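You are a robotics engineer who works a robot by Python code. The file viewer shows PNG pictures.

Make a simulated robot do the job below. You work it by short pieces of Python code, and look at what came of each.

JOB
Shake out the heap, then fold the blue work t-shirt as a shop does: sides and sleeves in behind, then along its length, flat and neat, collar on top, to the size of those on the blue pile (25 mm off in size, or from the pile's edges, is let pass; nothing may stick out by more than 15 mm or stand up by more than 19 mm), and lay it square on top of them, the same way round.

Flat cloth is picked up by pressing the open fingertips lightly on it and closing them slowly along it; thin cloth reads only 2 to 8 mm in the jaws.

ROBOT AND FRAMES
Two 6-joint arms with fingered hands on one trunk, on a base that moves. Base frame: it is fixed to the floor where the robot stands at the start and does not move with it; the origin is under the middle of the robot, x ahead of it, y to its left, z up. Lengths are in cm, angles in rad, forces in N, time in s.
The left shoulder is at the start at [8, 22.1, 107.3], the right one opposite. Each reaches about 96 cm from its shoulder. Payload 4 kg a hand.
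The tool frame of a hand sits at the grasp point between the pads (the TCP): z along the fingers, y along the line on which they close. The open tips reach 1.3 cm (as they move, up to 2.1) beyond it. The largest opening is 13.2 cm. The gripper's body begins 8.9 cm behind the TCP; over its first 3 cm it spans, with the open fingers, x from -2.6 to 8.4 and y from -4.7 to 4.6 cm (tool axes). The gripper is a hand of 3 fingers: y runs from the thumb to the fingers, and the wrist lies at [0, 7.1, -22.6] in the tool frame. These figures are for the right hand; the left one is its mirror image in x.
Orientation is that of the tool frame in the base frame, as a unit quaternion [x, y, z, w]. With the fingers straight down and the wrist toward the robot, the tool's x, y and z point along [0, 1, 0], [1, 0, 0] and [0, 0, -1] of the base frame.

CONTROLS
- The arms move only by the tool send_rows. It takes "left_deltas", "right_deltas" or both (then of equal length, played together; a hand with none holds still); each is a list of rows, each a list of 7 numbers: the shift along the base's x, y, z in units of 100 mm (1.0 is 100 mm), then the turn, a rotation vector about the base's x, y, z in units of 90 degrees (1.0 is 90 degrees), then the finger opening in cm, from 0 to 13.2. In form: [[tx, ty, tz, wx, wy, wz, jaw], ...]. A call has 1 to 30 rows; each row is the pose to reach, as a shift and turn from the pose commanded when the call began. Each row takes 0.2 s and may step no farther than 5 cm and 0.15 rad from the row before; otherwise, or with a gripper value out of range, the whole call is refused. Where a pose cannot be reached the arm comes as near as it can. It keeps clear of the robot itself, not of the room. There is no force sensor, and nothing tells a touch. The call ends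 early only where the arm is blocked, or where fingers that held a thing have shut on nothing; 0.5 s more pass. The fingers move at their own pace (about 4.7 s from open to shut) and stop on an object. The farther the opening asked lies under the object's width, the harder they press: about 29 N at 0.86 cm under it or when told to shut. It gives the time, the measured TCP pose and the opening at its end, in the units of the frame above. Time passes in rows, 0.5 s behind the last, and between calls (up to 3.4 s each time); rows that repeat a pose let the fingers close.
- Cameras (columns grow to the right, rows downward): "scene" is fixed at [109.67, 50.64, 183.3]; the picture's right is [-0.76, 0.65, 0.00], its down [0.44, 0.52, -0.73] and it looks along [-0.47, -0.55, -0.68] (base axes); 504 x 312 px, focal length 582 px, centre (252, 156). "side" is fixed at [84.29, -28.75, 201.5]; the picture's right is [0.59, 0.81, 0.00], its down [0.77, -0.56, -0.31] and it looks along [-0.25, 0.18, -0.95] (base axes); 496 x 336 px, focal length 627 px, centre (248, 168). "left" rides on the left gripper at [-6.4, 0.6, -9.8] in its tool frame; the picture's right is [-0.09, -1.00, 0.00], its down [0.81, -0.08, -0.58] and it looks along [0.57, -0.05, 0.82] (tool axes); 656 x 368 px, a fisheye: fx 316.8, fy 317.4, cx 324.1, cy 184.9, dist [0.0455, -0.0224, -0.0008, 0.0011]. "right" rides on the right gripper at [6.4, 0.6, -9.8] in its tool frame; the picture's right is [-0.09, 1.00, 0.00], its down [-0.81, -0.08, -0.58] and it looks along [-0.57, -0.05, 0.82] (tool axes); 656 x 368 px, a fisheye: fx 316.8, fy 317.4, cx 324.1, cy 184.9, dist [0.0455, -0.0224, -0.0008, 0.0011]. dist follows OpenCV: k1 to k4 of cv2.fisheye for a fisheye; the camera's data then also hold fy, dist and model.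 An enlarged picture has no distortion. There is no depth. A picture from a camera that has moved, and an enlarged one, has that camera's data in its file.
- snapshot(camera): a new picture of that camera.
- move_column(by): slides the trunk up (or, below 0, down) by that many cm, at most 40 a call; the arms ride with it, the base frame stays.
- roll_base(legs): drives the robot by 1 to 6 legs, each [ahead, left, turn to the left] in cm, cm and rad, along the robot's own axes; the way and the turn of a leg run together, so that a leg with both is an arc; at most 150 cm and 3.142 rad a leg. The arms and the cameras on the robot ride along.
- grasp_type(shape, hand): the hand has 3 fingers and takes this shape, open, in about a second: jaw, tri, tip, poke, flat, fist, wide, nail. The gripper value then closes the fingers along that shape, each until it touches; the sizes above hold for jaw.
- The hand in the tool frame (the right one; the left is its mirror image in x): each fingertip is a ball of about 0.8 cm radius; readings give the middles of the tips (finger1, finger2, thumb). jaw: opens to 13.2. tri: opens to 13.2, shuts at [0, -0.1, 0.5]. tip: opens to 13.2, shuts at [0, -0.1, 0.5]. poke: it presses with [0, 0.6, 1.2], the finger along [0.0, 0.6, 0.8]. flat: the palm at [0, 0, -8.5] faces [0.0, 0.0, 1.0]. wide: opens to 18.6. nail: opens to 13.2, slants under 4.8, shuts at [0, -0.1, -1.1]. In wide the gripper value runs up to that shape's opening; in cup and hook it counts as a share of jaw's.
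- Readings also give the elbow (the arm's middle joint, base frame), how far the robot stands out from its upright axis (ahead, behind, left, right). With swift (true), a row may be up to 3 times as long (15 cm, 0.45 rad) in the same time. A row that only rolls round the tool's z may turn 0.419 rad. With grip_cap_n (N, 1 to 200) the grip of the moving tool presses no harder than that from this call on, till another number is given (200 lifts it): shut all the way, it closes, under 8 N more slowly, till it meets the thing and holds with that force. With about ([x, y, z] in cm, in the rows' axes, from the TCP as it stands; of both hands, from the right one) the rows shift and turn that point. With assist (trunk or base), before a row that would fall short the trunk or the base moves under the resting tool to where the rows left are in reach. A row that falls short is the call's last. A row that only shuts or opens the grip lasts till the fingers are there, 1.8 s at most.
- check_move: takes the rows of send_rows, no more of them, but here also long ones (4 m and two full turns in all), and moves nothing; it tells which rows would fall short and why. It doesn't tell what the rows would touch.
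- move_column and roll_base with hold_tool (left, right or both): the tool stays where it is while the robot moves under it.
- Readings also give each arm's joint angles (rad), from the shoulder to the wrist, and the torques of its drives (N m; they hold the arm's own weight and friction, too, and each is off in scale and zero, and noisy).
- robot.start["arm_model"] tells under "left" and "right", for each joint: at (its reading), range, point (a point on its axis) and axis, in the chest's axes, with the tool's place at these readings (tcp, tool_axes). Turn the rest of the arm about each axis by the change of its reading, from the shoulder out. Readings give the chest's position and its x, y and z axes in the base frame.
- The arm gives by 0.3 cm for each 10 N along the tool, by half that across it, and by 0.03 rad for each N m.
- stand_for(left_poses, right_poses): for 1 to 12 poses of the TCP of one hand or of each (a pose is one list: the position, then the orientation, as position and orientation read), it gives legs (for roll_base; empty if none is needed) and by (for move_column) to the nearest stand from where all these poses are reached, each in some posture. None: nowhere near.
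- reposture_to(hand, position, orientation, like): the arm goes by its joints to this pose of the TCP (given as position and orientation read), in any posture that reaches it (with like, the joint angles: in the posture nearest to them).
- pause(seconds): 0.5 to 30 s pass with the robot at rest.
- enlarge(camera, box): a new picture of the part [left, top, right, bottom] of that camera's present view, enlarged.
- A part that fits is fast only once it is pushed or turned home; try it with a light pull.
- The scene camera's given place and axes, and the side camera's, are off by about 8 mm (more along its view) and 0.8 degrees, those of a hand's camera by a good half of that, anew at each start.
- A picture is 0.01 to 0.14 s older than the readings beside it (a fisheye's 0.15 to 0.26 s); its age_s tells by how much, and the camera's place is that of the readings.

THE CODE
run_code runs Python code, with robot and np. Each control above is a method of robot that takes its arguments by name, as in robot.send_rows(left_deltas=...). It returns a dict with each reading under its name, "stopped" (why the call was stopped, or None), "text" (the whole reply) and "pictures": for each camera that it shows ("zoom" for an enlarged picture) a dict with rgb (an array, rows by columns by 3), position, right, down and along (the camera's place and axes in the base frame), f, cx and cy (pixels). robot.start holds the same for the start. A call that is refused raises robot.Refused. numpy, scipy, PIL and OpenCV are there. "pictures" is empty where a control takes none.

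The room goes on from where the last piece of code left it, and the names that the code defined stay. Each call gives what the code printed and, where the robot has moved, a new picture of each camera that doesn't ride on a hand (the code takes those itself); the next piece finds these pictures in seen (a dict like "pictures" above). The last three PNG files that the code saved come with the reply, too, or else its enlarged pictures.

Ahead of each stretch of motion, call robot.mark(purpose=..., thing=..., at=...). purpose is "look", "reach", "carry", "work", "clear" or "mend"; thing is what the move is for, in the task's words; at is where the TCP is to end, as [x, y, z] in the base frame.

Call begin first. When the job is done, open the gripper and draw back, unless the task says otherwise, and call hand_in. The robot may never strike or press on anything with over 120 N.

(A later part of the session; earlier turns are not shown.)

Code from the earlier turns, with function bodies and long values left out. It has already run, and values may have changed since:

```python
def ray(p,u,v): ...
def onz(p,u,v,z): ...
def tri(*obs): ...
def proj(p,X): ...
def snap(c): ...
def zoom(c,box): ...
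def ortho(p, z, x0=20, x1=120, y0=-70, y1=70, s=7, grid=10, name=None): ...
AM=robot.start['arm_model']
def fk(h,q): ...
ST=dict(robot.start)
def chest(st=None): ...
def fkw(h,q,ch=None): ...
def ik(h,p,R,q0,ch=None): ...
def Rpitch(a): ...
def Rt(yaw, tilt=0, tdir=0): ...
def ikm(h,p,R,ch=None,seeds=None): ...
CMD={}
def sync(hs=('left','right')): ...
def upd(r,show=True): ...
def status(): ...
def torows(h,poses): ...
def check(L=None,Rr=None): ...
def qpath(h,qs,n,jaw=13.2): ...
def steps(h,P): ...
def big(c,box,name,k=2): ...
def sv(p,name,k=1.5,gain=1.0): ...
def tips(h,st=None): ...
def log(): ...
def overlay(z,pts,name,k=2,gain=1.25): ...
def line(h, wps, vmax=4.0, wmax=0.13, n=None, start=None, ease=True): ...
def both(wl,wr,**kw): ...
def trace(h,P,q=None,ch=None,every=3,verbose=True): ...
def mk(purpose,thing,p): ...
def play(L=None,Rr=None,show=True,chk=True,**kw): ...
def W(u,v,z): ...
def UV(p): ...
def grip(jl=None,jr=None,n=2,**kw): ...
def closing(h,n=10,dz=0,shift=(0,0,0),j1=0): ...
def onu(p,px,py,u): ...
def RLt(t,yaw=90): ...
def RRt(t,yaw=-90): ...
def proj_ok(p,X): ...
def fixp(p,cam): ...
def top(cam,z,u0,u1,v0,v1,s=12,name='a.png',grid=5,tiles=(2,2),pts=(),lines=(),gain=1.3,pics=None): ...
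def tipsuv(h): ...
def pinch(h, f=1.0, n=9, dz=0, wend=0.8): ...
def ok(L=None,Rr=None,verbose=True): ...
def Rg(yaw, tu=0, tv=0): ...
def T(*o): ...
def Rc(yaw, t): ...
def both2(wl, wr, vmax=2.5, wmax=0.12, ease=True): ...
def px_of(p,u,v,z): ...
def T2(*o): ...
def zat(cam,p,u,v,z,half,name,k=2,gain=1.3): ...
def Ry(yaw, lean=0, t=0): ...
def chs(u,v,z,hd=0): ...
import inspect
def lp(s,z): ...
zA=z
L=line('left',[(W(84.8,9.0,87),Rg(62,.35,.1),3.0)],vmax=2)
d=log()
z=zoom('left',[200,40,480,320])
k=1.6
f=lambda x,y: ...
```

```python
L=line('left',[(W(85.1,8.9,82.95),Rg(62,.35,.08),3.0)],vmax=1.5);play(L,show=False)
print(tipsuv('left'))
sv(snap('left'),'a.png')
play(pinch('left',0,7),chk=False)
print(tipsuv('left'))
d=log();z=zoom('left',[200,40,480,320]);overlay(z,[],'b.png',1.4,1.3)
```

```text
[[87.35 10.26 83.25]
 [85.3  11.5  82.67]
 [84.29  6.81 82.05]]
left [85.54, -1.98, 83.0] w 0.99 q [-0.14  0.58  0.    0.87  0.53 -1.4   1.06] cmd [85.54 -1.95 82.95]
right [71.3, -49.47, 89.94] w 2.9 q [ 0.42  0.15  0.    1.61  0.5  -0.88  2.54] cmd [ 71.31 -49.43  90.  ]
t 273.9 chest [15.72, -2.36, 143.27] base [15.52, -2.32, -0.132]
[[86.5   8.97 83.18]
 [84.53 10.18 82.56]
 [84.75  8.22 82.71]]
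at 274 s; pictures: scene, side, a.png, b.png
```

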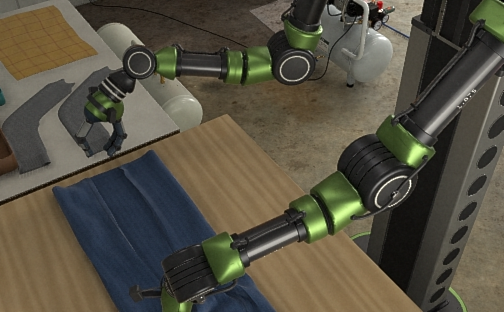

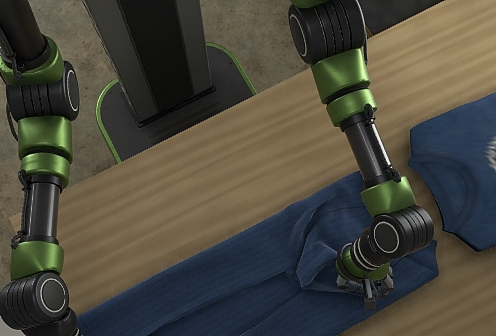

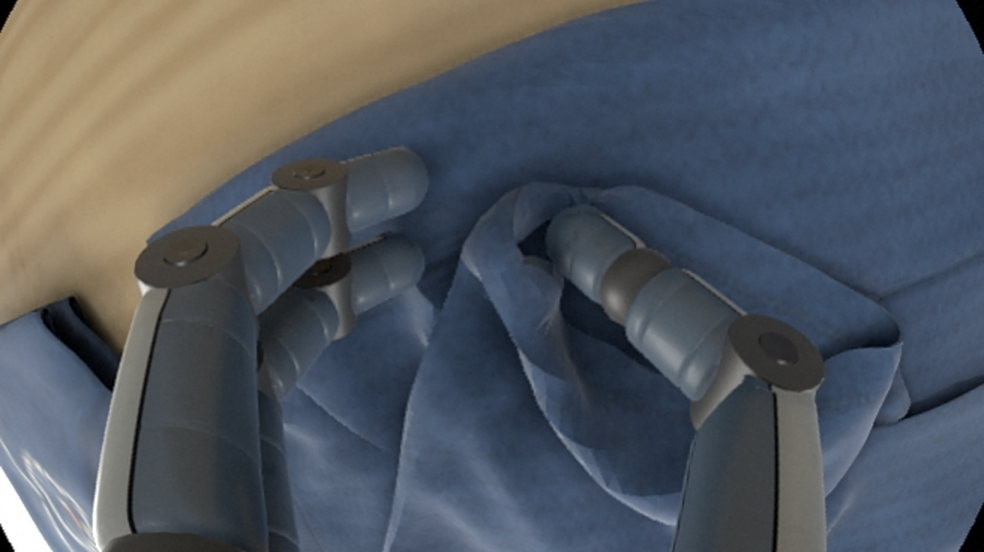

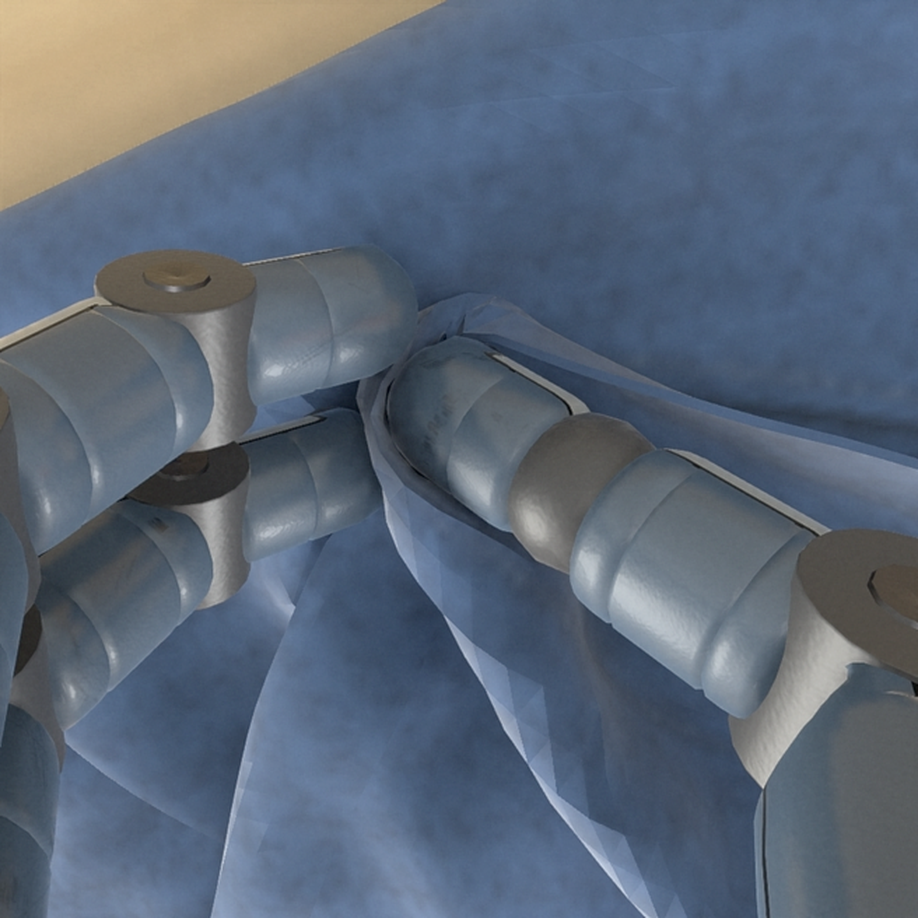

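```python
mk('mend','near sleeve of the blue work t-shirt',W(58,9,100))
L=line('left',[(W(82,9,87.5),Rg(62,.45,.08),0),(W(74,9,95.5),Rg(62,.6,.08),0),(W(65,9,101.3),Rg(62,.7,.1),0),(W(58,9,100.3),Rg(60,.68,.12),0)],vmax=2.6)
print(len(L),ok(L));play(L)
d=log();sv(d['L'],'b.png');zat('scene',d['S'],62,5,88,90,'c.png',2,1.5)
P=top('side',80.6,45,95,-45,35,s=12,name='a.png')
```

```text
15 True
left [58.66, 1.57, 100.43] w 0.97 q [-0.38 -0.28  0.    2.4   0.34 -1.66  1.36] cmd [ 58.67   1.58 100.3 ]
right [71.29, -49.45, 89.95] w 2.9 q [ 0.41  0.16  0.    1.6   0.5  -0.88  2.54] cmd [ 71.31 -49.43  90.  ]
t 278.0 chest [15.53, -2.3, 143.27] base [15.52, -2.32, -0.132]
at 278 s; pictures: scene, side, b.png, c.png, a.png
```

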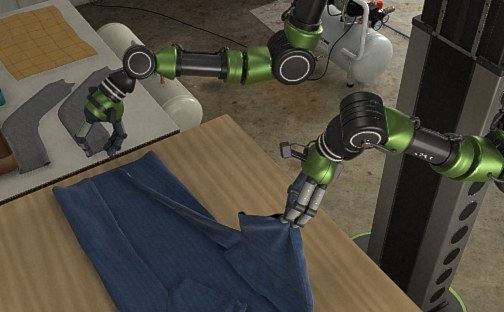

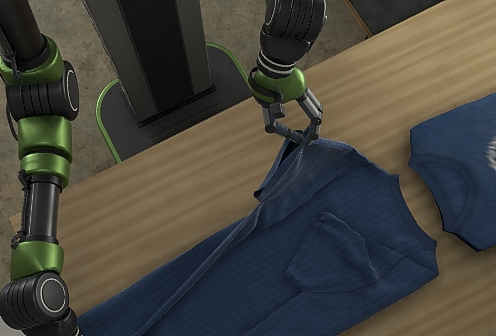

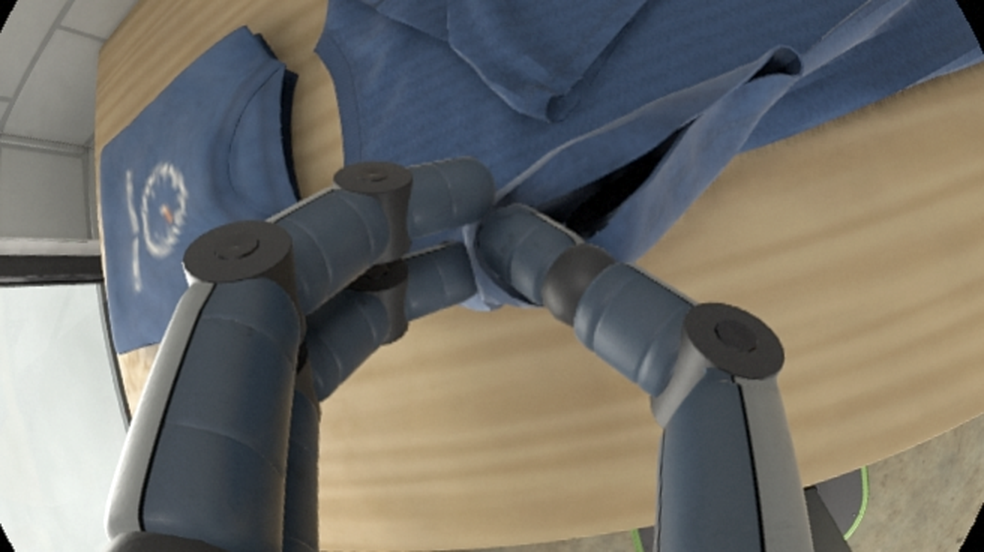

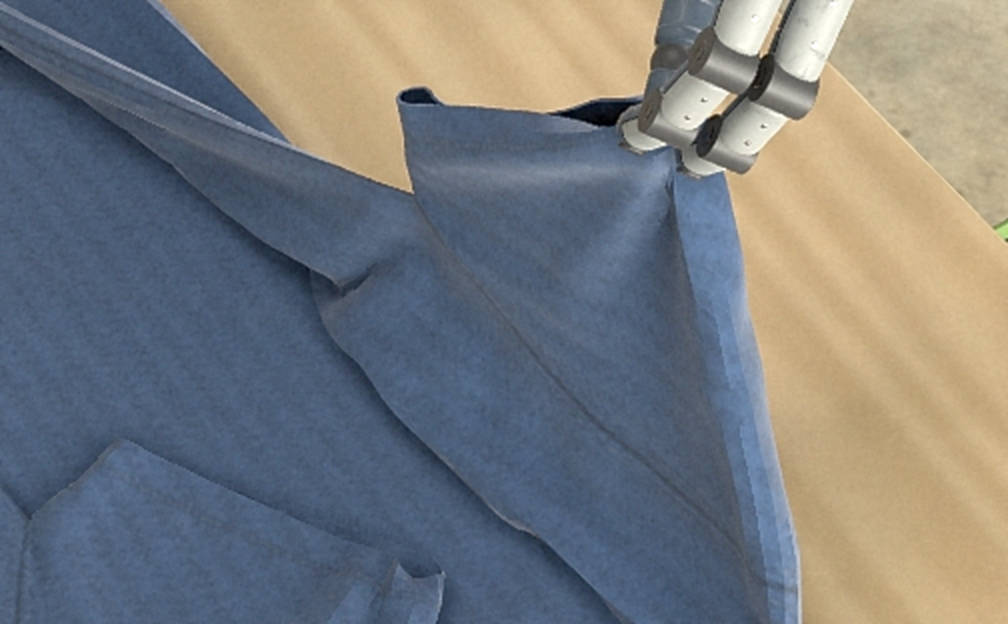

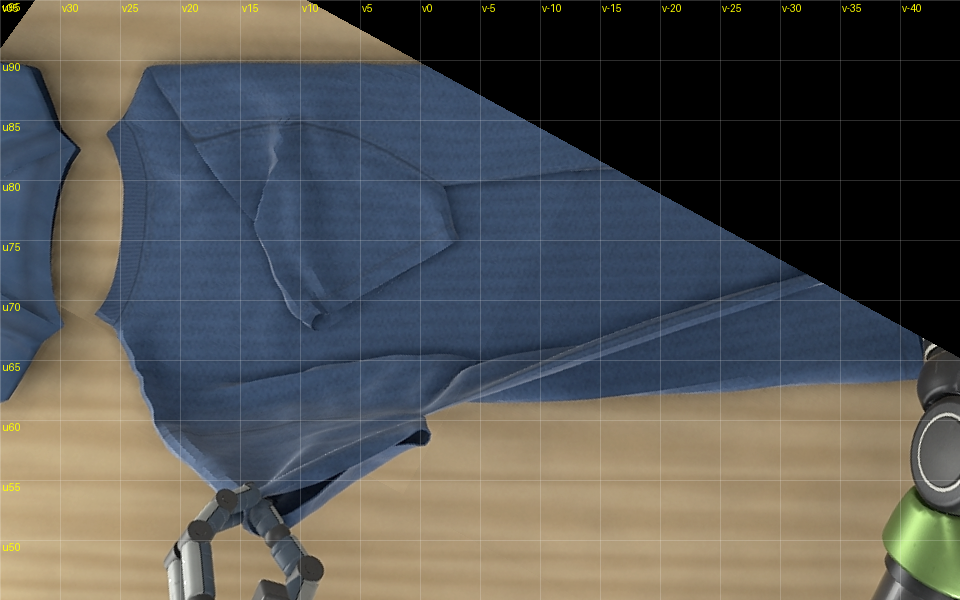

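```python
mk('work','fold the near sleeve of the blue work t-shirt in behind',W(82,8.5,83.5))
L=line('left',[(W(63.5,8.9,100.6),Rg(60,.7,.1),0),(W(69,8.7,97.6),Rg(60,.66,.08),0),(W(74,8.5,93),Rg(60,.6,.06),0),(W(78.3,8.3,88.2),Rg(60,.52,.04),0),(W(80.8,8.2,85.2),Rg(60,.46,.02),0)],vmax=2.4)
print(len(L),ok(L));play(L)
d=log();sv(d['L'],'b.png');zat('side',d['D'],72,10,82,75,'c.png',2,1.5)
P=top('side',80.6,50,95,-45,35,s=12,name='a.png')
```

```text
14 True
left [81.17, -2.12, 85.29] w 0.97 q [-0.15  0.35  0.    1.28  0.56 -1.48  1.06] cmd [81.19 -2.1  85.2 ]
right [71.29, -49.47, 89.94] w 2.9 q [ 0.42  0.16  0.    1.61  0.5  -0.88  2.54] cmd [ 71.31 -49.43  90.  ]
t 281.6 chest [15.69, -2.34, 143.27] base [15.52, -2.32, -0.132]
at 282 s; pictures: scene, side, b.png, c.png, a.png
```

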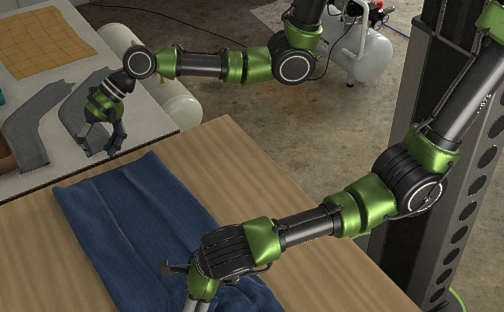

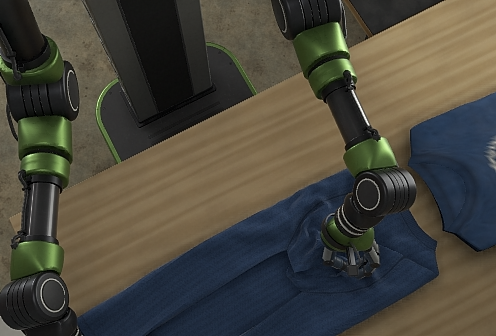

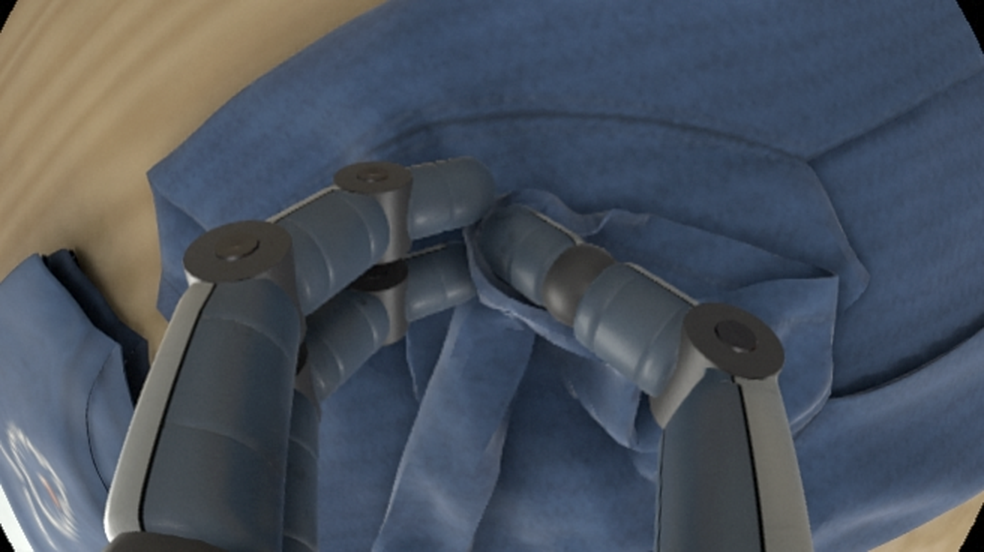

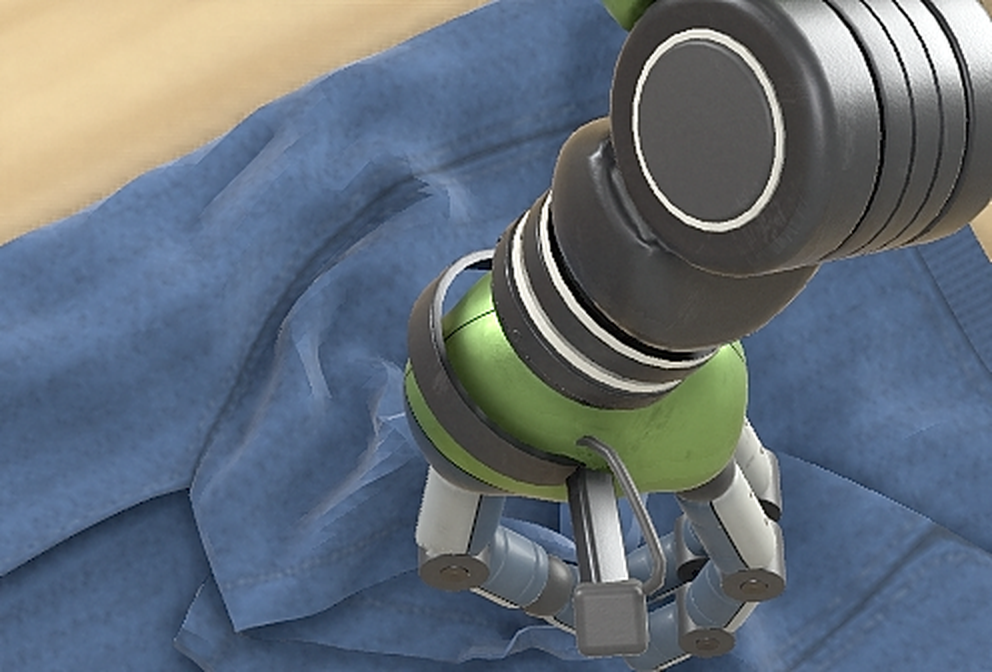

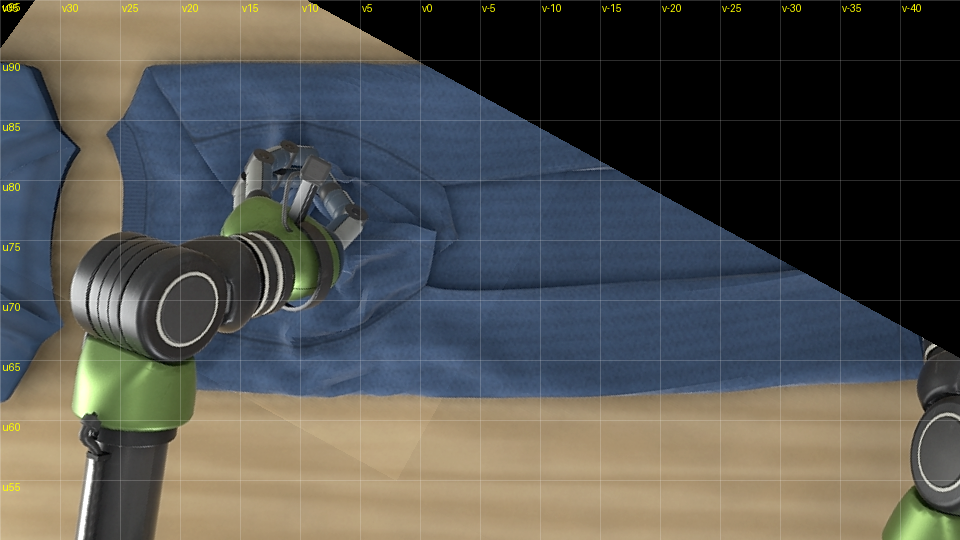

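```python
L=line('left',[(W(82.3,8.5,84.0),Rg(60,.44,.02),0),(W(83.5,8.8,83.3),Rg(60,.42,.02),0)],vmax=1.0)
play(L)
d=log();sv(d['L'],'b.png');zat('side',d['D'],72,10,82,75,'c.png',2,1.5)
P=top('side',80.6,50,95,-45,35,s=12,name='a.png')
```

```text
left [83.9, -1.85, 83.4] w 0.97 q [-0.13  0.46  0.    1.06  0.57 -1.42  1.  ] cmd [83.94 -1.85 83.3 ]
right [71.3, -49.46, 89.95] w 2.9 q [ 0.42  0.15  0.    1.61  0.5  -0.88  2.54] cmd [ 71.31 -49.43  90.  ]
t 283.4 chest [15.7, -2.34, 143.27] base [15.52, -2.32, -0.132]
at 283 s; pictures: scene, side, b.png, c.png, a.png
```

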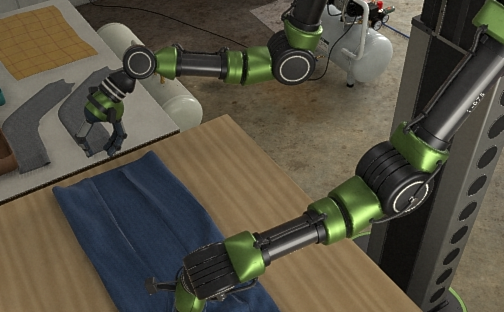

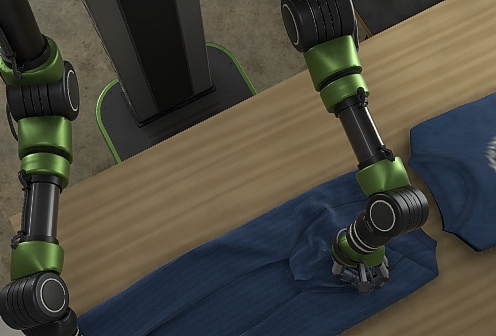

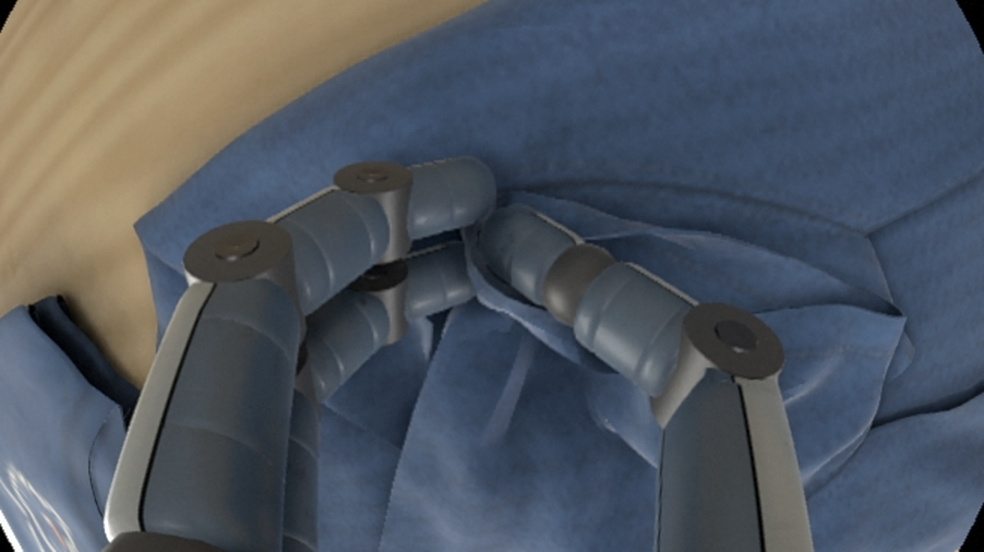

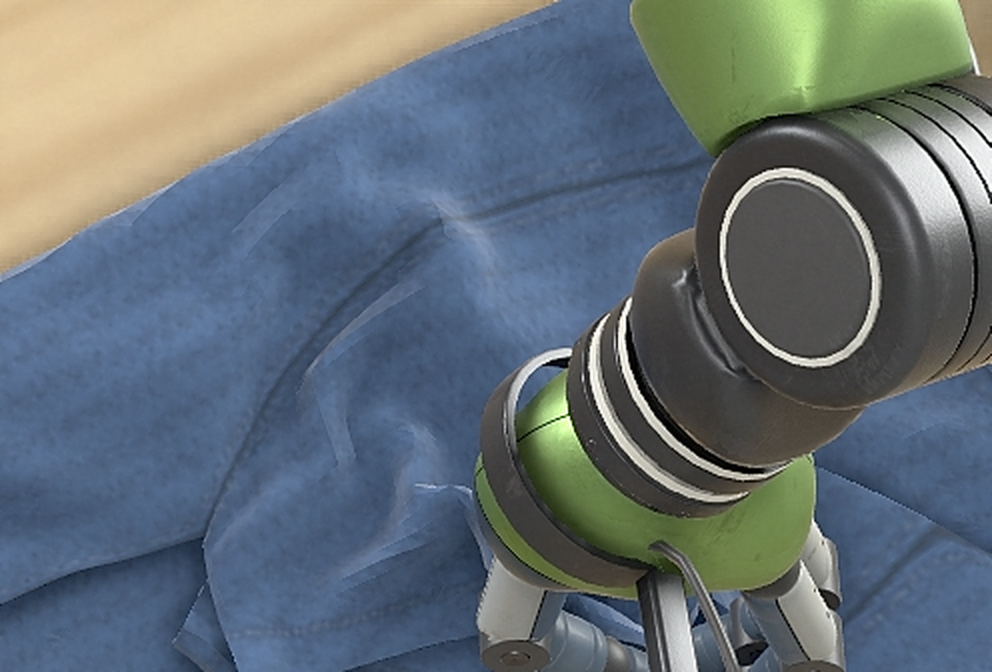

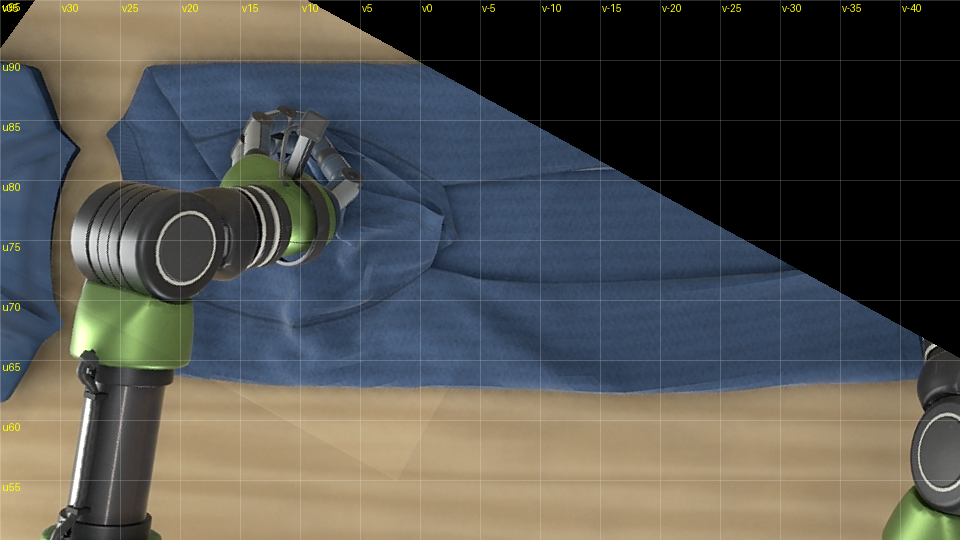

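```python
mk('clear','near sleeve of the blue work t-shirt',W(80,2,93))
L=line('left',[(W(83.3,8.9,83.1),Rg(60,.42,.02),2.6)],n=6,ease=False);L+=[L[-1]]
L+=line('left',[(W(84.0,8.0,85.5),Rg(60,.42,.02),2.6),(W(83,5,89.5),Rg(60,.45,0),3.0),(W(79,-2,93),Rg(62,.5,-.1),3.5)],start=L[-1],vmax=2.2)
play(L)
d=log();sv(d['L'],'b.png');zat('side',d['D'],76,10,82,85,'c.png',2,1.5)
P=top('side',80.9,50,95,-45,35,s=12,name='a.png')
print(AM['left'])
```

```text
left [78.11, -12.04, 93.07] w 3.22 q [-0.3   0.33  0.    1.49  0.63 -1.48  1.27] cmd [ 78.11 -11.99  93.  ]
right [71.29, -49.48, 89.94] w 2.9 q [ 0.41  0.16  0.    1.61  0.5  -0.88  2.54] cmd [ 71.31 -49.43  90.  ]
t 288.0 chest [15.66, -2.37, 143.27] base [15.52, -2.32, -0.132]
{'at': [0.00017, 0.32323, 0.0, 1.31668, 0.0, -1.33605, 0.00035], 'range': [[-1.8675, 1.8675], [-1.15192, 2.16421], [0.0, 0.0], [0.03491, 2.56563], [-2.86234, 2.86234], [-2.00713, 2.00713], [-3.00197, 3.00197]], 'point': [[7.65, 22.08, 10.4], [7.68, 22.08, 0.04], [11.29, 22.08, -10.62], [23.29, 22.08, -34.27], [34.48, 22.08, -37.27], [57.68, 22.09, -35.59], [59.79, 22.09, -42.27]], 'axis': [[-0.003, -0.0001, 1.0], [0.0002, -1.0, -0.0001], [0.0, 0.0, 0.0], [0.0002, -1.0, -0.0001], [-0.9974, -0.0002, -0.072], [0.0002, -1.0, -0.0001], [-0.3021, -0.0002, 0.9533]], 'slides': [False, False, False, False, False, False, False], 'tcp': [72.93, 22.1, -53.66], 'tool_axes': [[-0.0006, 1.0, 0.0], [0.5361, 0.0003, 0.8442], [0.8442, 0.0005, -0.5361]]}
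at 288 s; pictures: scene, side, b.png, c.png, a.png
```

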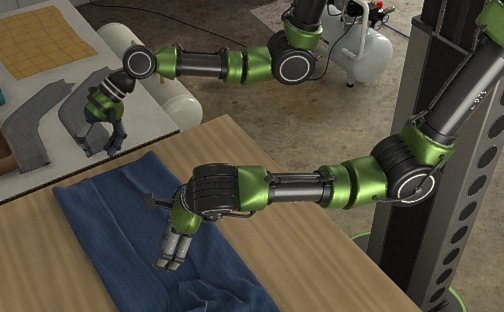

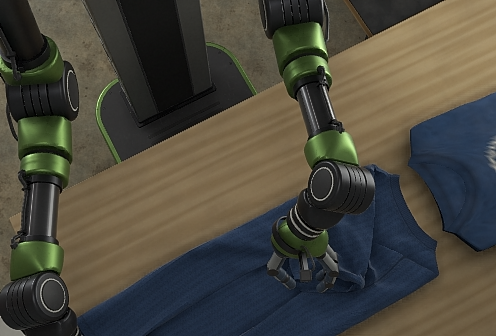

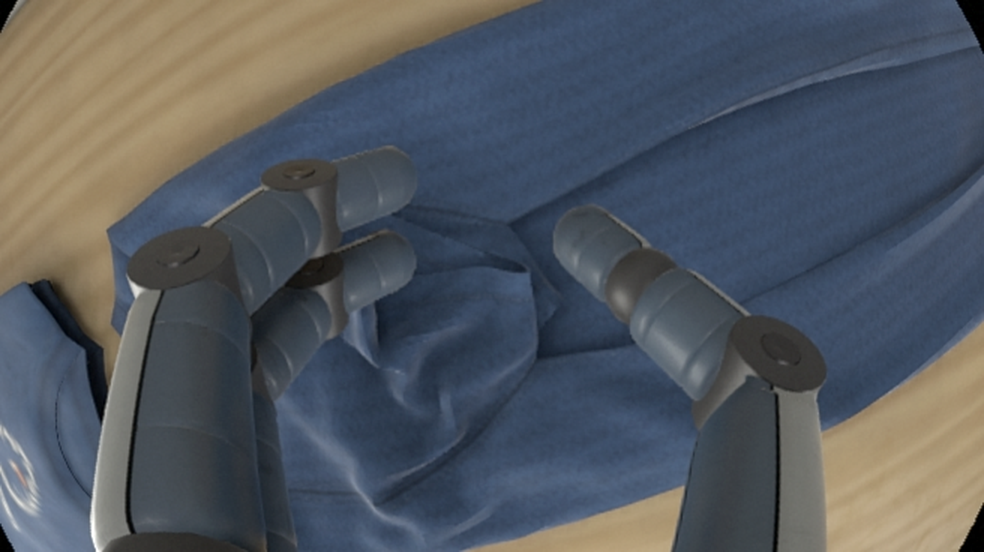

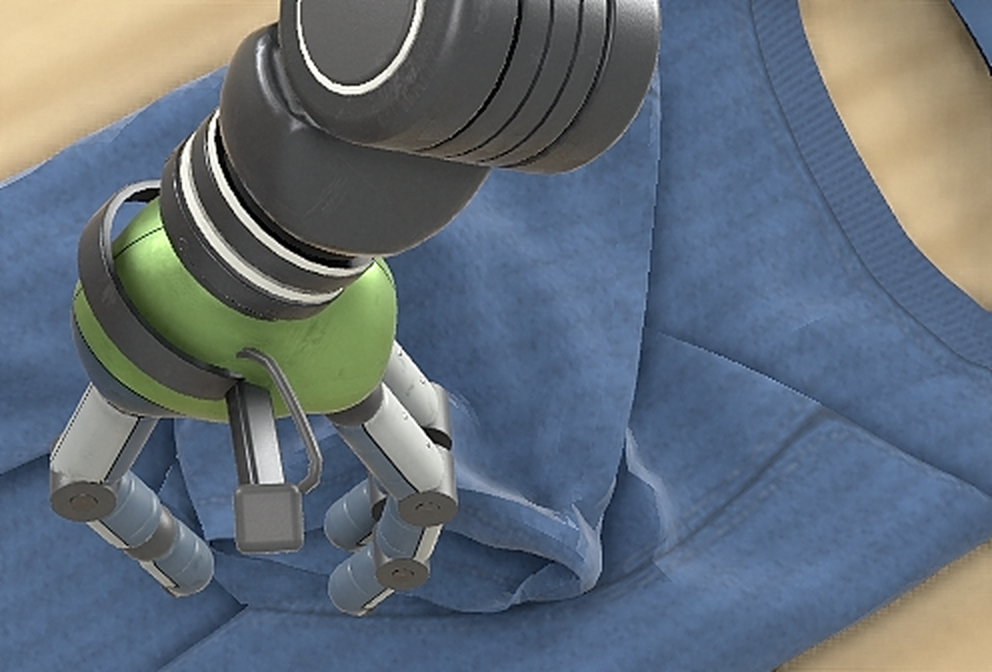

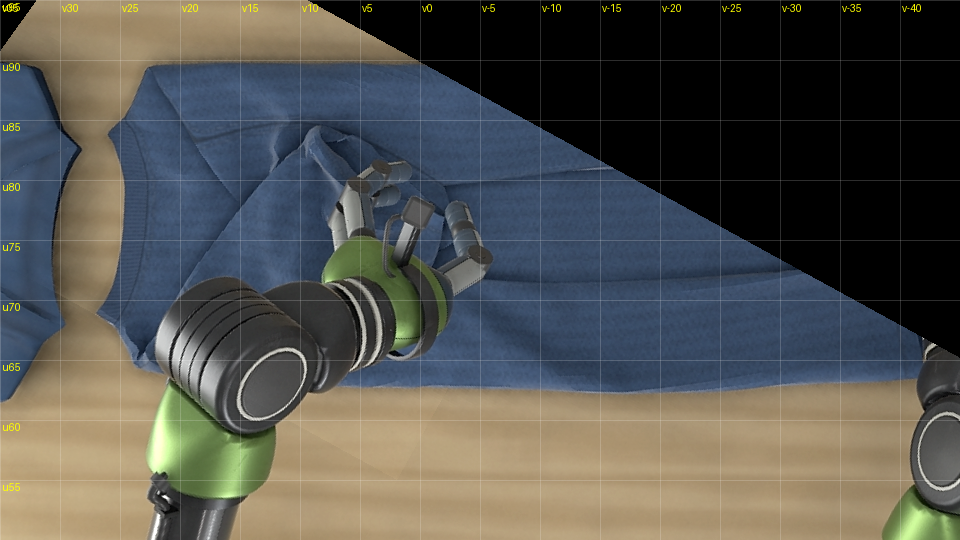

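```python
import itertools,time
def mkarm(h):
    A=AM[h];P=np.array(A['point']);sg=1 if h=='left' else -1
    sh=P[1];el=P[3];wr=P[5];T=np.array(A['tool_axes']).T
    return dict(sh=sh,el=el,wr=wr,T=T,wt=T.T@(wr-np.array(A['tcp'])),at=np.array(A['at']),ax=np.array(A['axis']),rg=np.array(A['range']))
AR={h:mkarm(h) for h in('left','right')}
def rx(a,t):
    a=a/np.linalg.norm(a);K=np.array([[0,-a[2],a[1]],[a[2],0,-a[0]],[-a[1],a[0],0]]);return np.eye(3)+np.sin(t)*K+(1-np.cos(t))*K@K
def aik(h,p,R,ch):
    # closed form, wrist bent down; returns q, points (world), margin
    a=AR[h];c,C=ch;pc=C.T@(p-c);Rc_=C.T@R;w=pc+Rc_@a['wt'];d=w-a['sh']
    q0=np.arctan2(d[1],d[0]);r=np.hypot(d[0],d[1]);D=np.hypot(r,d[2])
    e1=a['el']-a['sh'];e2=a['wr']-a['el'];l1=np.hypot(e1[0],e1[2]);l2=np.hypot(e2[0],e2[2])
    if D>l1+l2-.6: return None
    al=np.arccos(np.clip((l1*l1+D*D-l2*l2)/(2*l1*D),-1,1));be=np.arccos(np.clip((l2*l2+D*D-l1*l1)/(2*l2*D),-1,1));g=np.arctan2(d[2],r)
    d1=g-al-np.arctan2(e1[2],e1[0]);d3=g+be-np.arctan2(e2[2],e2[0])-d1
    R3=rx(np.array([0,0,1.]),q0)@rx(np.array([0,-1.,0]),d1+d3)
    M=R3.T@Rc_@a['T'].T
    a4,a5,a6=a['ax'][4],a['ax'][5],a['ax'][6];t=M@a6
    q5=-np.arccos(np.clip(t@a4,-1,1));d5=q5-(-np.arccos(a6@a4))
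    s=rx(a5,d5)@a6;sp=s-a4*(s@a4);tp=t-a4*(t@a4);q4=np.arctan2(np.cross(sp,tp)@a4,sp@tp)
    N=(rx(a4,q4)@rx(a5,d5)).T@M;v=N@a5;q6=np.arctan2(np.cross(a5,v)@a6,a5@v)
    q=a['at']+np.array([q0,d1,0,d3,q4,d5,q6]);ii=[0,1,3,4,5,6]
    m=min((q-a['rg'][:,0])[ii].min(),(a['rg'][:,1]-q)[ii].min())
    el=a['sh']+l1*np.array([np.cos(g-al)*np.cos(q0),np.cos(g-al)*np.sin(q0),np.sin(g-al)])
    return q,np.array([a['sh'],el,w])@C.T+c,m
for h in('left','right'):
    print(aik(h,CMD[h][0],CMD[h][1],chest())[0].round(2),ST[h+'_joint angles'],AR[h]['wt'].round(1))
def balls(h,p,R,pts):
    sg=1 if h=='right' else -1;o=[]
    for t in np.linspace(0,1,6):o.append(np.r_[pts[0]*(1-t)+pts[1]*t,6])
    for t,r in zip(np.linspace(0,1,8),[6.5,5.5,4.5,4,4,4.5,5,6]):o.append(np.r_[pts[1]*(1-t)+pts[2]*t,r])
    for x,r in[((0,3.5,-18),4.3),((0,.5,-12),4.7),((0,3,-6),3),((0,-3,-6),2),((0,0,-1),2.4),((sg*6.6,.6,-10),2.3)]:o.append(np.r_[p+R@np.array(x),r])
    return np.array(o)
def clr(a,b): return (np.linalg.norm(a[:,None,:3]-b[None,:,:3],axis=2)-a[:,None,3]-b[None,:,3]).min()
def cands(h,p,Rs,ch,mmin=.08):
    o=[]
    for key,R in Rs:
        s=aik(h,p,R,ch)
        if s is None or s[2]<mmin: continue
        el=UV(s[1][1])
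        if el[2]<92: continue
        ec=ch[1].T@(s[1][1]-ch[0])
        if abs(ec[1])<18 and ec[0]<18: continue
        o.append((key,balls(h,p,R,s[1]),s[0]))
    return o
def best(pl,pr,RL,RR,ch,cost=lambda k:0):
    a=cands('left',pl,RL,ch);b=cands('right',pr,RR,ch)
    if not a or not b: return (-99,len(a),len(b))
    return max(((min(clr(x[1],y[1]),5)-cost(x[0])-cost(y[0]),x[0],y[0],round(clr(x[1],y[1]),1)) for x in a for y in b),key=lambda t:t[0])
t0=time.time()
RS=[((y,0,t),Ry(y,0,t)) for y in(60,90,120,-60,-90,-120) for t in(-.15,0,.2,.4)]
RE=lambda y:[((y,l,t),Ry(y,l,t)) for l in(-.4,-.2,0,.2,.4) for t in(-.15,0,.25,.5)]
cost=lambda k:abs(abs(k[0])-90)/20+3*abs(k[2])+2*abs(k[1])
res=[]
for asg in('Lnear','Lfar'):
  ul,ur=(67.5,86) if asg=='Lnear' else (86,67.5)
  for bv in(-20,-10,0):
    for hd in(-30,-15,0,15,30):
      for z in(120,130,143):
        ch=chs(15.7,bv,z,hd);s=best(W(ul,-40,81.6),W(ur,-40,81.6),RS,RS,ch,cost)
        if s[0]<-3: continue
        e=best(W(ul,19,83.5),W(ur,19,83.5),RE(s[1][0]),RE(s[2][0]),ch,cost)
        res.append((round(min(s[0],e[0]),1),asg,bv,hd,z,s[1:],e[1:]))
res.sort(key=lambda t:-t[0])
for r in res[:25]:print(r)
print(time.time()-t0)
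```

```text
[-0.3   0.33  0.    1.48  0.63 -1.48  1.27] [-0.305, 0.33, 0.0, 1.494, 0.632, -1.485, 1.272] [ -0.    7.1 -22.6]
[-0.45  0.16  0.    1.6  -2.66  3.08  0.43] [0.414, 0.155, 0.0, 1.607, 0.496, -0.878, 2.539] [ -0.    7.1 -22.6]
(-99, 'Lnear', -20, 0, 120, ((90, 0, -0.15), (-60, 0, 0), np.float64(0.5)), (0, 0))
(-99, 'Lnear', -20, 15, 130, ((90, 0, -0.15), (-60, 0, 0.2), np.float64(1.6)), (6, 0))
(-99, 'Lfar', -20, -30, 120, ((90, 0, -0.15), (-90, 0, -0.15), np.float64(5.7)), (0, 0))
(-99, 'Lfar', -20, -30, 130, ((90, 0, 0), (-60, 0, 0), np.float64(5.8)), (6, 0))
(-99, 'Lfar', -20, -15, 130, ((90, 0, 0), (-60, 0, 0), np.float64(5.8)), (12, 0))
(-99, 'Lfar', -20, 0, 130, ((90, 0, 0.4), (-60, 0, 0.4), np.float64(4.3)), (12, 0))
(-99, 'Lfar', -10, -30, 120, ((90, 0, 0), (-90, 0, 0), np.float64(5.1)), (0, 0))
(-99, 'Lfar', -10, -30, 130, ((90, 0, 0), (-60, 0, 0), np.float64(5.8)), (8, 0))
(-99, 'Lfar', -10, -15, 120, ((90, 0, 0.2), (-60, 0, -0.15), np.float64(1.8)), (0, 0))
(-99, 'Lfar', -10, -15, 130, ((90, 0, 0.4), (-60, 0, 0.4), np.float64(4.3)), (13, 0))
(-99, 'Lfar', 0, -30, 120, ((120, 0, 0), (-90, 0, 0), np.float64(4.9)), (0, 0))
(-99, 'Lfar', 0, -30, 130, ((90, 0, 0.4), (-60, 0, 0.4), np.float64(4.3)), (10, 0))
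0.568718433380127
at 288 s; pictures: none, as the robot has not moved
```

```python
aik0=aik
My=np.diag([1,-1.,1]);Mx=np.diag([-1.,1,1])
def aik(h,p,R,ch):
    if h=='left': return aik0(h,p,R,ch)
    c,C=ch;s=aik0('left',My@C.T@(p-c),My@C.T@R@Mx,(np.zeros(3),np.eye(3)))
    if s is None:return None
    return s[0],(s[1]@My)@C.T+c,s[2]
print(aik('right',CMD['right'][0],CMD['right'][1],chest())[0].round(2),ST['right_joint angles'],AM['right']['range'])
res=[]
for asg in('Lnear','Lfar'):
  ul,ur=(67.5,86) if asg=='Lnear' else (86,67.5)
  for bv in(-20,-10,0):
    for hd in(-30,-15,0,15,30):
      for z in(125,134,143):
        ch=chs(15.7,bv,z,hd);s=best(W(ul,-40,81.6),W(ur,-40,81.6),RS,RS,ch,cost)
        if s[0]<-3: continue
        e=best(W(ul,19,83.5),W(ur,19,83.5),RE(s[1][0]),RE(s[2][0]),ch,cost)
        res.append((round(min(s[0],e[0]),1),asg,bv,hd,z,s[1:],e[1:]))
res.sort(key=lambda t:-t[0])
for r in res[:25]:print(str(r).replace('np.float64',''))
```

```text
[ 0.41  0.16  0.    1.6   0.5  -0.87  2.54] [0.414, 0.155, 0.0, 1.607, 0.496, -0.878, 2.539] [[-1.8675, 1.8675], [-1.15192, 2.16421], [0.0, 0.0], [0.03491, 2.56563], [-2.86234, 2.86234], [-2.00713, 2.00713], [-3.00197, 3.00197]]
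((1.0), 'Lfar', -20, -15, 134, ((90, 0, 0.2), (-90, 0, 0.2), (4.7)), ((90, -0.4, 0.25), (-90, -0.4, 0.5), (4.8)))
((-0.1), 'Lfar', -10, -15, 125, ((90, 0, 0.2), (-120, 0, -0.15), (4.1)), ((90, -0.4, 0.5), (-120, -0.4, -0.15), (4.9)))
((-0.7), 'Lfar', -10, -30, 134, ((90, 0, 0.2), (-90, 0, 0.2), (4.7)), ((90, -0.4, 0.5), (-90, -0.4, 0.25), (3.1)))
((-2.3), 'Lnear', -20, 30, 134, ((60, 0, 0.4), (-90, 0, 0.2), (1.0)), ((60, 0.4, 0.25), (-90, -0.2, 0.25), (7.1)))
((-2.7), 'Lnear', -10, 15, 134, ((60, 0, 0.4), (-90, 0, -0.15), (0.4)), ((60, 0.4, 0.25), (-90, -0.2, 0.25), (7.1)))
(-99, 'Lnear', -20, -15, 125, ((90, 0, 0), (-120, 0, -0.15), (3.9)), (0, 0))
(-99, 'Lnear', -20, -15, 134, ((90, 0, 0.2), (-90, 0, 0.2), (4.0)), (3, 0))
(-99, 'Lnear', -20, 0, 125, ((90, 0, -0.15), (-90, 0, 0), (1.7)), (0, 0))
(-99, 'Lnear', -20, 0, 134, ((90, 0, 0), (-90, 0, 0), (3.0)), (5, 0))
(-99, 'Lnear', -20, 0, 143, ((90, 0, 0.4), (-90, 0, 0.2), (5.3)), (14, 0))
(-99, 'Lnear', -20, 15, 125, ((90, 0, 0), (-90, 0, 0), (-0.9)), (0, 2))
(-99, 'Lnear', -20, 15, 134, ((90, 0, -0.15), (-90, 0, 0), (1.7)), (9, 0))
(-99, 'Lnear', -20, 15, 143, ((90, 0, 0.2), (-90, 0, 0), (3.1)), (18, 0))
(-99, 'Lnear', -10, -30, 125, ((90, 0, 0), (-90, 0, 0.4), (0.4)), (0, 0))
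(-99, 'Lnear', -10, -15, 125, ((90, 0, -0.15), (-90, 0, 0.2), (0.9)), (0, 0))
(-99, 'Lnear', -10, -15, 134, ((60, 0, 0.4), (-90, 0, 0.4), (4.0)), (1, 0))
(-99, 'Lnear', -10, 0, 125, ((90, 0, -0.15), (-90, 0, -0.15), (0.1)), (0, 3))
(-99, 'Lnear', -10, 0, 134, ((60, 0, 0.4), (-90, 0, 0), (3.6)), (1, 0))
(-99, 'Lnear', -10, 0, 143, ((60, 0, 0.4), (-90, 0, 0.4), (4.3)), (6, 0))
(-99, 'Lnear', -10, 15, 125, ((90, 0, 0), (-90, 0, 0.2), (-2.2)), (0, 11))
(-99, 'Lnear', 0, -15, 125, ((90, 0, 0), (-90, 0, 0.4), (-1.3)), (0, 3))
(-99, 'Lfar', -20, -30, 125, ((90, 0, 0), (-90, 0, 0), (5.1)), (0, 0))
(-99, 'Lfar', -20, -30, 134, ((90, 0, 0), (-90, 0, 0), (5.1)), (10, 0))
(-99, 'Lfar', -20, -30, 143, ((90, 0, 0), (-90, 0, 0), (5.1)), (12, 0))
(-99, 'Lfar', -20, -15, 125, ((90, 0, 0), (120, 0, -0.15), (-1.0)), (5, 0))
at 288 s; pictures: none, as the robot has not moved
```

```python
RS=[((y,l,t),Ry(y,l,t)) for y in(60,75,90,105,120,-60,-75,-90,-105,-120) for t in(-.2,0,.2,.4) for l in(-.1,0,.1)]
RA=[((y,l,t),Ry(y,l,t)) for y in(70,90,110,-70,-90,-110) for l in(-.6,-.3,0,.3,.6) for t in(-.2,0,.3,.6)]
def best2(pl,pr,RL,RR,ch,cost):
    a=cands('left',pl,RL,ch);b=cands('right',pr,RR,ch)
    if not a or not b: return (-99,len(a),len(b))
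    A=np.array([x[1] for x in a]);B=np.array([x[1] for x in b])
    D=np.array([(np.linalg.norm(x[None,:,None,:3]-B[:,None,:,:3],axis=3)-x[None,:,None,3]-B[:,None,:,3]).min((1,2)) for x in A])
    S=np.minimum(D,4)-np.array([cost(x[0]) for x in a])[:,None]-np.array([cost(x[0]) for x in b])[None]
    i,j=np.unravel_index(S.argmax(),S.shape);return (round(float(S[i,j]),1),a[i][0],b[j][0],round(float(D[i,j]),1))
c1=lambda k:abs(abs(k[0])-90)/30+2*abs(k[2])+5*abs(k[1])
c2=lambda k:abs(abs(k[0])-90)/30+1.5*abs(k[2])+1.5*abs(k[1])
KP={'HS':((67.5,-40,81.6),(86,-40,81.6),RS,c1),'HE':((67.5,19,83.5),(86,19,83.5),RA,c2),'FS':((66,-8.5,82),(87,-8.5,82),RS,c1),'FE':((68,63,86.5),(89,61.7,86.5),RA,c2)}
t0=time.time();TAB={}
for bv,hd in[(-20,-15),(-20,0),(-10,-15),(-10,0),(-10,15),(0,-30),(0,-15),(0,0),(0,15),(0,30),(10,0),(10,20),(10,40)]:
  for asg in('Lnear','Lfar'):
    row=[]
    for k,(pn,pf,Rs,c) in KP.items():
        pl,pr=(pn,pf) if asg=='Lnear' else (pf,pn)
        o=max(((best2(W(*pl),W(*pr),Rs,Rs,chs(15.7,bv,z,hd),c),z) for z in(122,129,136,143)),key=lambda t:t[0][0]);TAB[bv,hd,asg,k]=o
        row.append('%s %5.1f z%d'%(k,o[0][0],o[1]))
    print(bv,hd,asg,' | '.join(row))
  if time.time()-t0>50:break
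print(time.time()-t0)
```

```text
-20 -15 Lnear HS   3.2 z129 | HE -99.0 z122 | FS   0.6 z129 | FE -99.0 z122
-20 -15 Lfar HS   4.0 z129 | HE   1.5 z122 | FS   4.0 z136 | FE -99.0 z122
-20 0 Lnear HS   3.5 z136 | HE -99.0 z122 | FS   3.6 z129 | FE -99.0 z122
-20 0 Lfar HS   2.2 z129 | HE   3.2 z129 | FS   4.0 z129 | FE -99.0 z122
-10 -15 Lnear HS   2.2 z129 | HE -99.0 z122 | FS   2.6 z129 | FE -99.0 z122
-10 -15 Lfar HS   2.7 z129 | HE   3.1 z136 | FS   4.0 z129 | FE -99.0 z122
-10 0 Lnear HS   2.5 z129 | HE   1.5 z129 | FS   4.0 z129 | FE -99.0 z122
-10 0 Lfar HS -99.0 z122 | HE   3.5 z129 | FS   4.0 z129 | FE -99.0 z122
-10 15 Lnear HS   0.9 z136 | HE   3.1 z129 | FS   4.0 z129 | FE -99.0 z122
-10 15 Lfar HS -99.0 z122 | HE   2.9 z129 | FS   3.6 z129 | FE -99.0 z122
0 -30 Lnear HS  -1.8 z122 | HE -99.0 z122 | FS  -0.8 z129 | FE -99.0 z122
0 -30 Lfar HS   2.6 z122 | HE   3.2 z136 | FS   4.0 z122 | FE -99.0 z122
0 -15 Lnear HS   0.4 z129 | HE   1.8 z129 | FS   3.6 z129 | FE -99.0 z122
0 -15 Lfar HS -99.0 z122 | HE   3.5 z136 | FS   4.0 z129 | FE -99.0 z122
0 0 Lnear HS  -0.8 z129 | HE   2.6 z136 | FS   4.0 z129 | FE -99.0 z122
0 0 Lfar HS -99.0 z122 | HE   3.5 z129 | FS   3.6 z129 | FE -99.0 z122
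0 15 Lnear HS  -5.5 z122 | HE   4.0 z129 | FS   4.0 z136 | FE -99.0 z122
0 15 Lfar HS -99.0 z122 | HE   2.9 z129 | FS   1.2 z129 | FE -99.0 z122
0 30 Lnear HS -99.0 z122 | HE   4.0 z129 | FS   4.0 z143 | FE -99.0 z122
0 30 Lfar HS -99.0 z122 | HE   1.8 z136 | FS -99.0 z122 | FE -10.4 z122
10 0 Lnear HS -99.0 z122 | HE   4.0 z129 | FS   4.0 z136 | FE -99.0 z122
10 0 Lfar HS -99.0 z122 | HE   4.0 z129 | FS   2.2 z129 | FE  -1.5 z122
10 20 Lnear HS -99.0 z122 | HE   4.0 z129 | FS   3.1 z143 | FE -99.0 z122
10 20 Lfar HS -99.0 z122 | HE   3.1 z136 | FS -99.0 z122 | FE   0.3 z129
10 40 Lnear HS -99.0 z122 | HE   4.0 z129 | FS  -1.4 z136 | FE   3.1 z122
10 40 Lfar HS -99.0 z122 | HE   1.8 z129 | FS -99.0 z122 | FE -99.0 z122
16.7766170501709
at 288 s; pictures: none, as the robot has not moved
```

```python
def ev(bu,bv,hd,z,asg,ks=('HS','HE','FS')):
    o=[]
    for k in ks:
        pn,pf,Rs,c=KP[k];pl,pr=(pn,pf) if asg=='Lnear' else (pf,pn)
        o.append(best2(W(*pl),W(*pr),Rs,Rs,chs(bu,bv,z,hd),c))
    print(bu,bv,hd,z,asg,*o)
for a in[(15.7,0,-30,125,'Lfar'),(15.7,-5,-30,128,'Lfar'),(15.7,-10,-25,130,'Lfar'),(15.7,-10,-20,130,'Lfar'),(15.7,-15,-15,130,'Lfar'),(15.7,-20,-5,130,'Lfar'),(15.7,-20,0,129,'Lfar'),(15.7,-10,0,129,'Lnear'),(15.7,-12,5,130,'Lnear'),(15.7,-12,8,132,'Lnear'),(15.7,-15,10,132,'Lnear')]: ev(*a)
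for bu,bv,hd,z in[(20,8,35,125),(22,8,35,130),(20,10,30,125),(20,12,20,125),(20,12,10,128),(20,12,0,128),(22,12,10,130),(22,12,25,130)]:
    for asg in('Lnear','Lfar'):ev(bu,bv,hd,z,asg,('FS','FE'))
```

```text
15.7 0 -30 125 Lfar (2.8, (90, 0, 0.2), (-90, 0, 0.4), 7.0) (1.7, (110, -0.3, -0.2), (-90, -0.6, 0), 4.2) (4.0, (90, 0, 0), (-90, 0, 0), 5.8)
15.7 -5 -30 128 Lfar (3.2, (90, 0, 0.2), (-90, 0, 0.2), 4.7) (2.2, (90, -0.3, 0.3), (-90, -0.6, 0), 5.0) (4.0, (90, 0, 0), (-90, 0, 0), 4.7)
15.7 -10 -25 130 Lfar (3.5, (90, -0.1, 0), (-90, 0, 0), 5.3) (2.2, (90, -0.3, 0.3), (-90, -0.6, 0), 5.1) (4.0, (90, 0, 0), (-90, 0, 0), 4.2)
15.7 -10 -20 130 Lfar (3.2, (90, 0, 0.2), (-90, 0, 0.2), 4.7) (2.3, (90, 0, 0.3), (-90, -0.6, 0), 3.6) (4.0, (90, 0, 0), (-90, 0, 0), 5.0)
15.7 -15 -15 130 Lfar (3.2, (90, 0, 0.2), (-90, 0, 0.2), 4.7) (2.2, (90, -0.3, 0.3), (-90, -0.6, 0), 5.8) (4.0, (90, 0, 0), (-90, 0, 0), 4.1)
15.7 -20 -5 130 Lfar (3.2, (90, 0, 0.2), (-90, 0, 0.2), 4.7) (3.1, (90, 0, 0), (-90, -0.6, 0), 7.2) (4.0, (90, 0, 0), (-90, 0, 0), 4.0)
15.7 -20 0 129 Lfar (2.2, (105, -0.1, 0.2), (-90, 0, 0.2), 4.4) (3.2, (90, 0, 0), (-90, -0.3, 0), 3.6) (4.0, (90, 0, 0), (-90, 0, 0), 4.5)
15.7 -10 0 129 Lnear (2.5, (90, -0.1, -0.2), (-90, -0.1, 0), 3.9) (1.5, (110, 0, 0), (-90, -0.6, 0.6), 4.7) (4.0, (90, 0, 0), (-90, 0, 0), 7.6)
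15.7 -12 5 130 Lnear (2.1, (90, -0.1, -0.2), (-90, -0.1, 0), 3.5) (2.2, (-90, 0, 0), (-90, -0.6, 0.6), 5.0) (4.0, (90, 0, 0), (-90, 0, 0), 7.6)
15.7 -12 8 132 Lnear (1.9, (105, -0.1, -0.2), (-90, -0.1, 0), 3.8) (2.2, (-90, 0, 0), (-90, -0.6, 0.6), 5.0) (4.0, (90, 0, 0), (-90, 0, 0), 7.6)
15.7 -15 10 132 Lnear (2.5, (90, -0.1, -0.2), (-90, -0.1, 0), 3.9) (2.2, (-90, 0, 0), (-90, -0.6, 0.6), 5.0) (4.0, (90, 0, 0), (-90, 0, 0), 7.6)
20 8 35 125 Lnear (-7.0, (90, -0.1, -0.2), (-120, 0.1, -0.2), -4.2) (2.7, (-90, 0, 0), (-90, -0.6, 0.3), 9.7)
20 8 35 125 Lfar (-99, 0, 0) (-1.2, (-110, -0.6, 0.6), (-70, 0, 0), 2.0)
22 8 35 130 Lnear (-2.2, (90, -0.1, -0.2), (-90, -0.1, 0.4), -0.0) (2.7, (-90, 0, 0), (-90, -0.6, 0.3), 9.7)
22 8 35 130 Lfar (-99, 0, 8) (-0.7, (-70, 0, 0.6), (-110, -0.6, 0.6), 3.3)
20 10 30 125 Lnear (-3.6, (90, 0.1, 0), (105, -0.1, -0.2), -1.7) (2.7, (-90, 0, 0), (-90, -0.6, 0.3), 9.7)
20 10 30 125 Lfar (-99, 0, 0) (0.4, (-110, 0, 0.3), (-70, -0.6, 0.6), 4.4)
20 12 20 125 Lnear (-2.9, (90, -0.1, -0.2), (-105, -0.1, 0), -1.0) (-99, 22, 0)
20 12 20 125 Lfar (-99, 0, 0) (1.7, (110, 0, 0.3), (-90, -0.6, 0), 3.7)
20 12 10 128 Lnear (-0.1, (90, -0.1, -0.2), (-90, -0.1, 0), 1.3) (-99, 38, 0)
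20 12 10 128 Lfar (-99, 12, 0) (2.6, (90, 0, 0.3), (-90, -0.6, 0), 5.2)
20 12 0 128 Lnear (2.2, (90, -0.1, -0.2), (-90, -0.1, -0.2), 4.2) (-99, 27, 0)
20 12 0 128 Lfar (-99, 35, 0) (0.9, (110, 0, 0), (-70, -0.6, 0.6), 5.1)
22 12 10 130 Lnear (0.0, (90, -0.1, -0.2), (-90, -0.1, 0), 1.4) (-99, 64, 0)
22 12 10 130 Lfar (2.8, (90, 0, 0.4), (-90, 0, 0.2), 4.9) (2.6, (90, 0, 0.3), (-90, -0.6, 0), 4.5)
22 12 25 130 Lnear (-2.1, (90, -0.1, -0.2), (-90, -0.1, 0.4), 0.1) (2.2, (-90, 0, 0), (-90, -0.6, 0.6), 7.5)
22 12 25 130 Lfar (-99, 0, 19) (2.2, (90, 0.3, 0.3), (-90, -0.6, 0), 4.5)
at 288 s; pictures: none, as the robot has not moved
```

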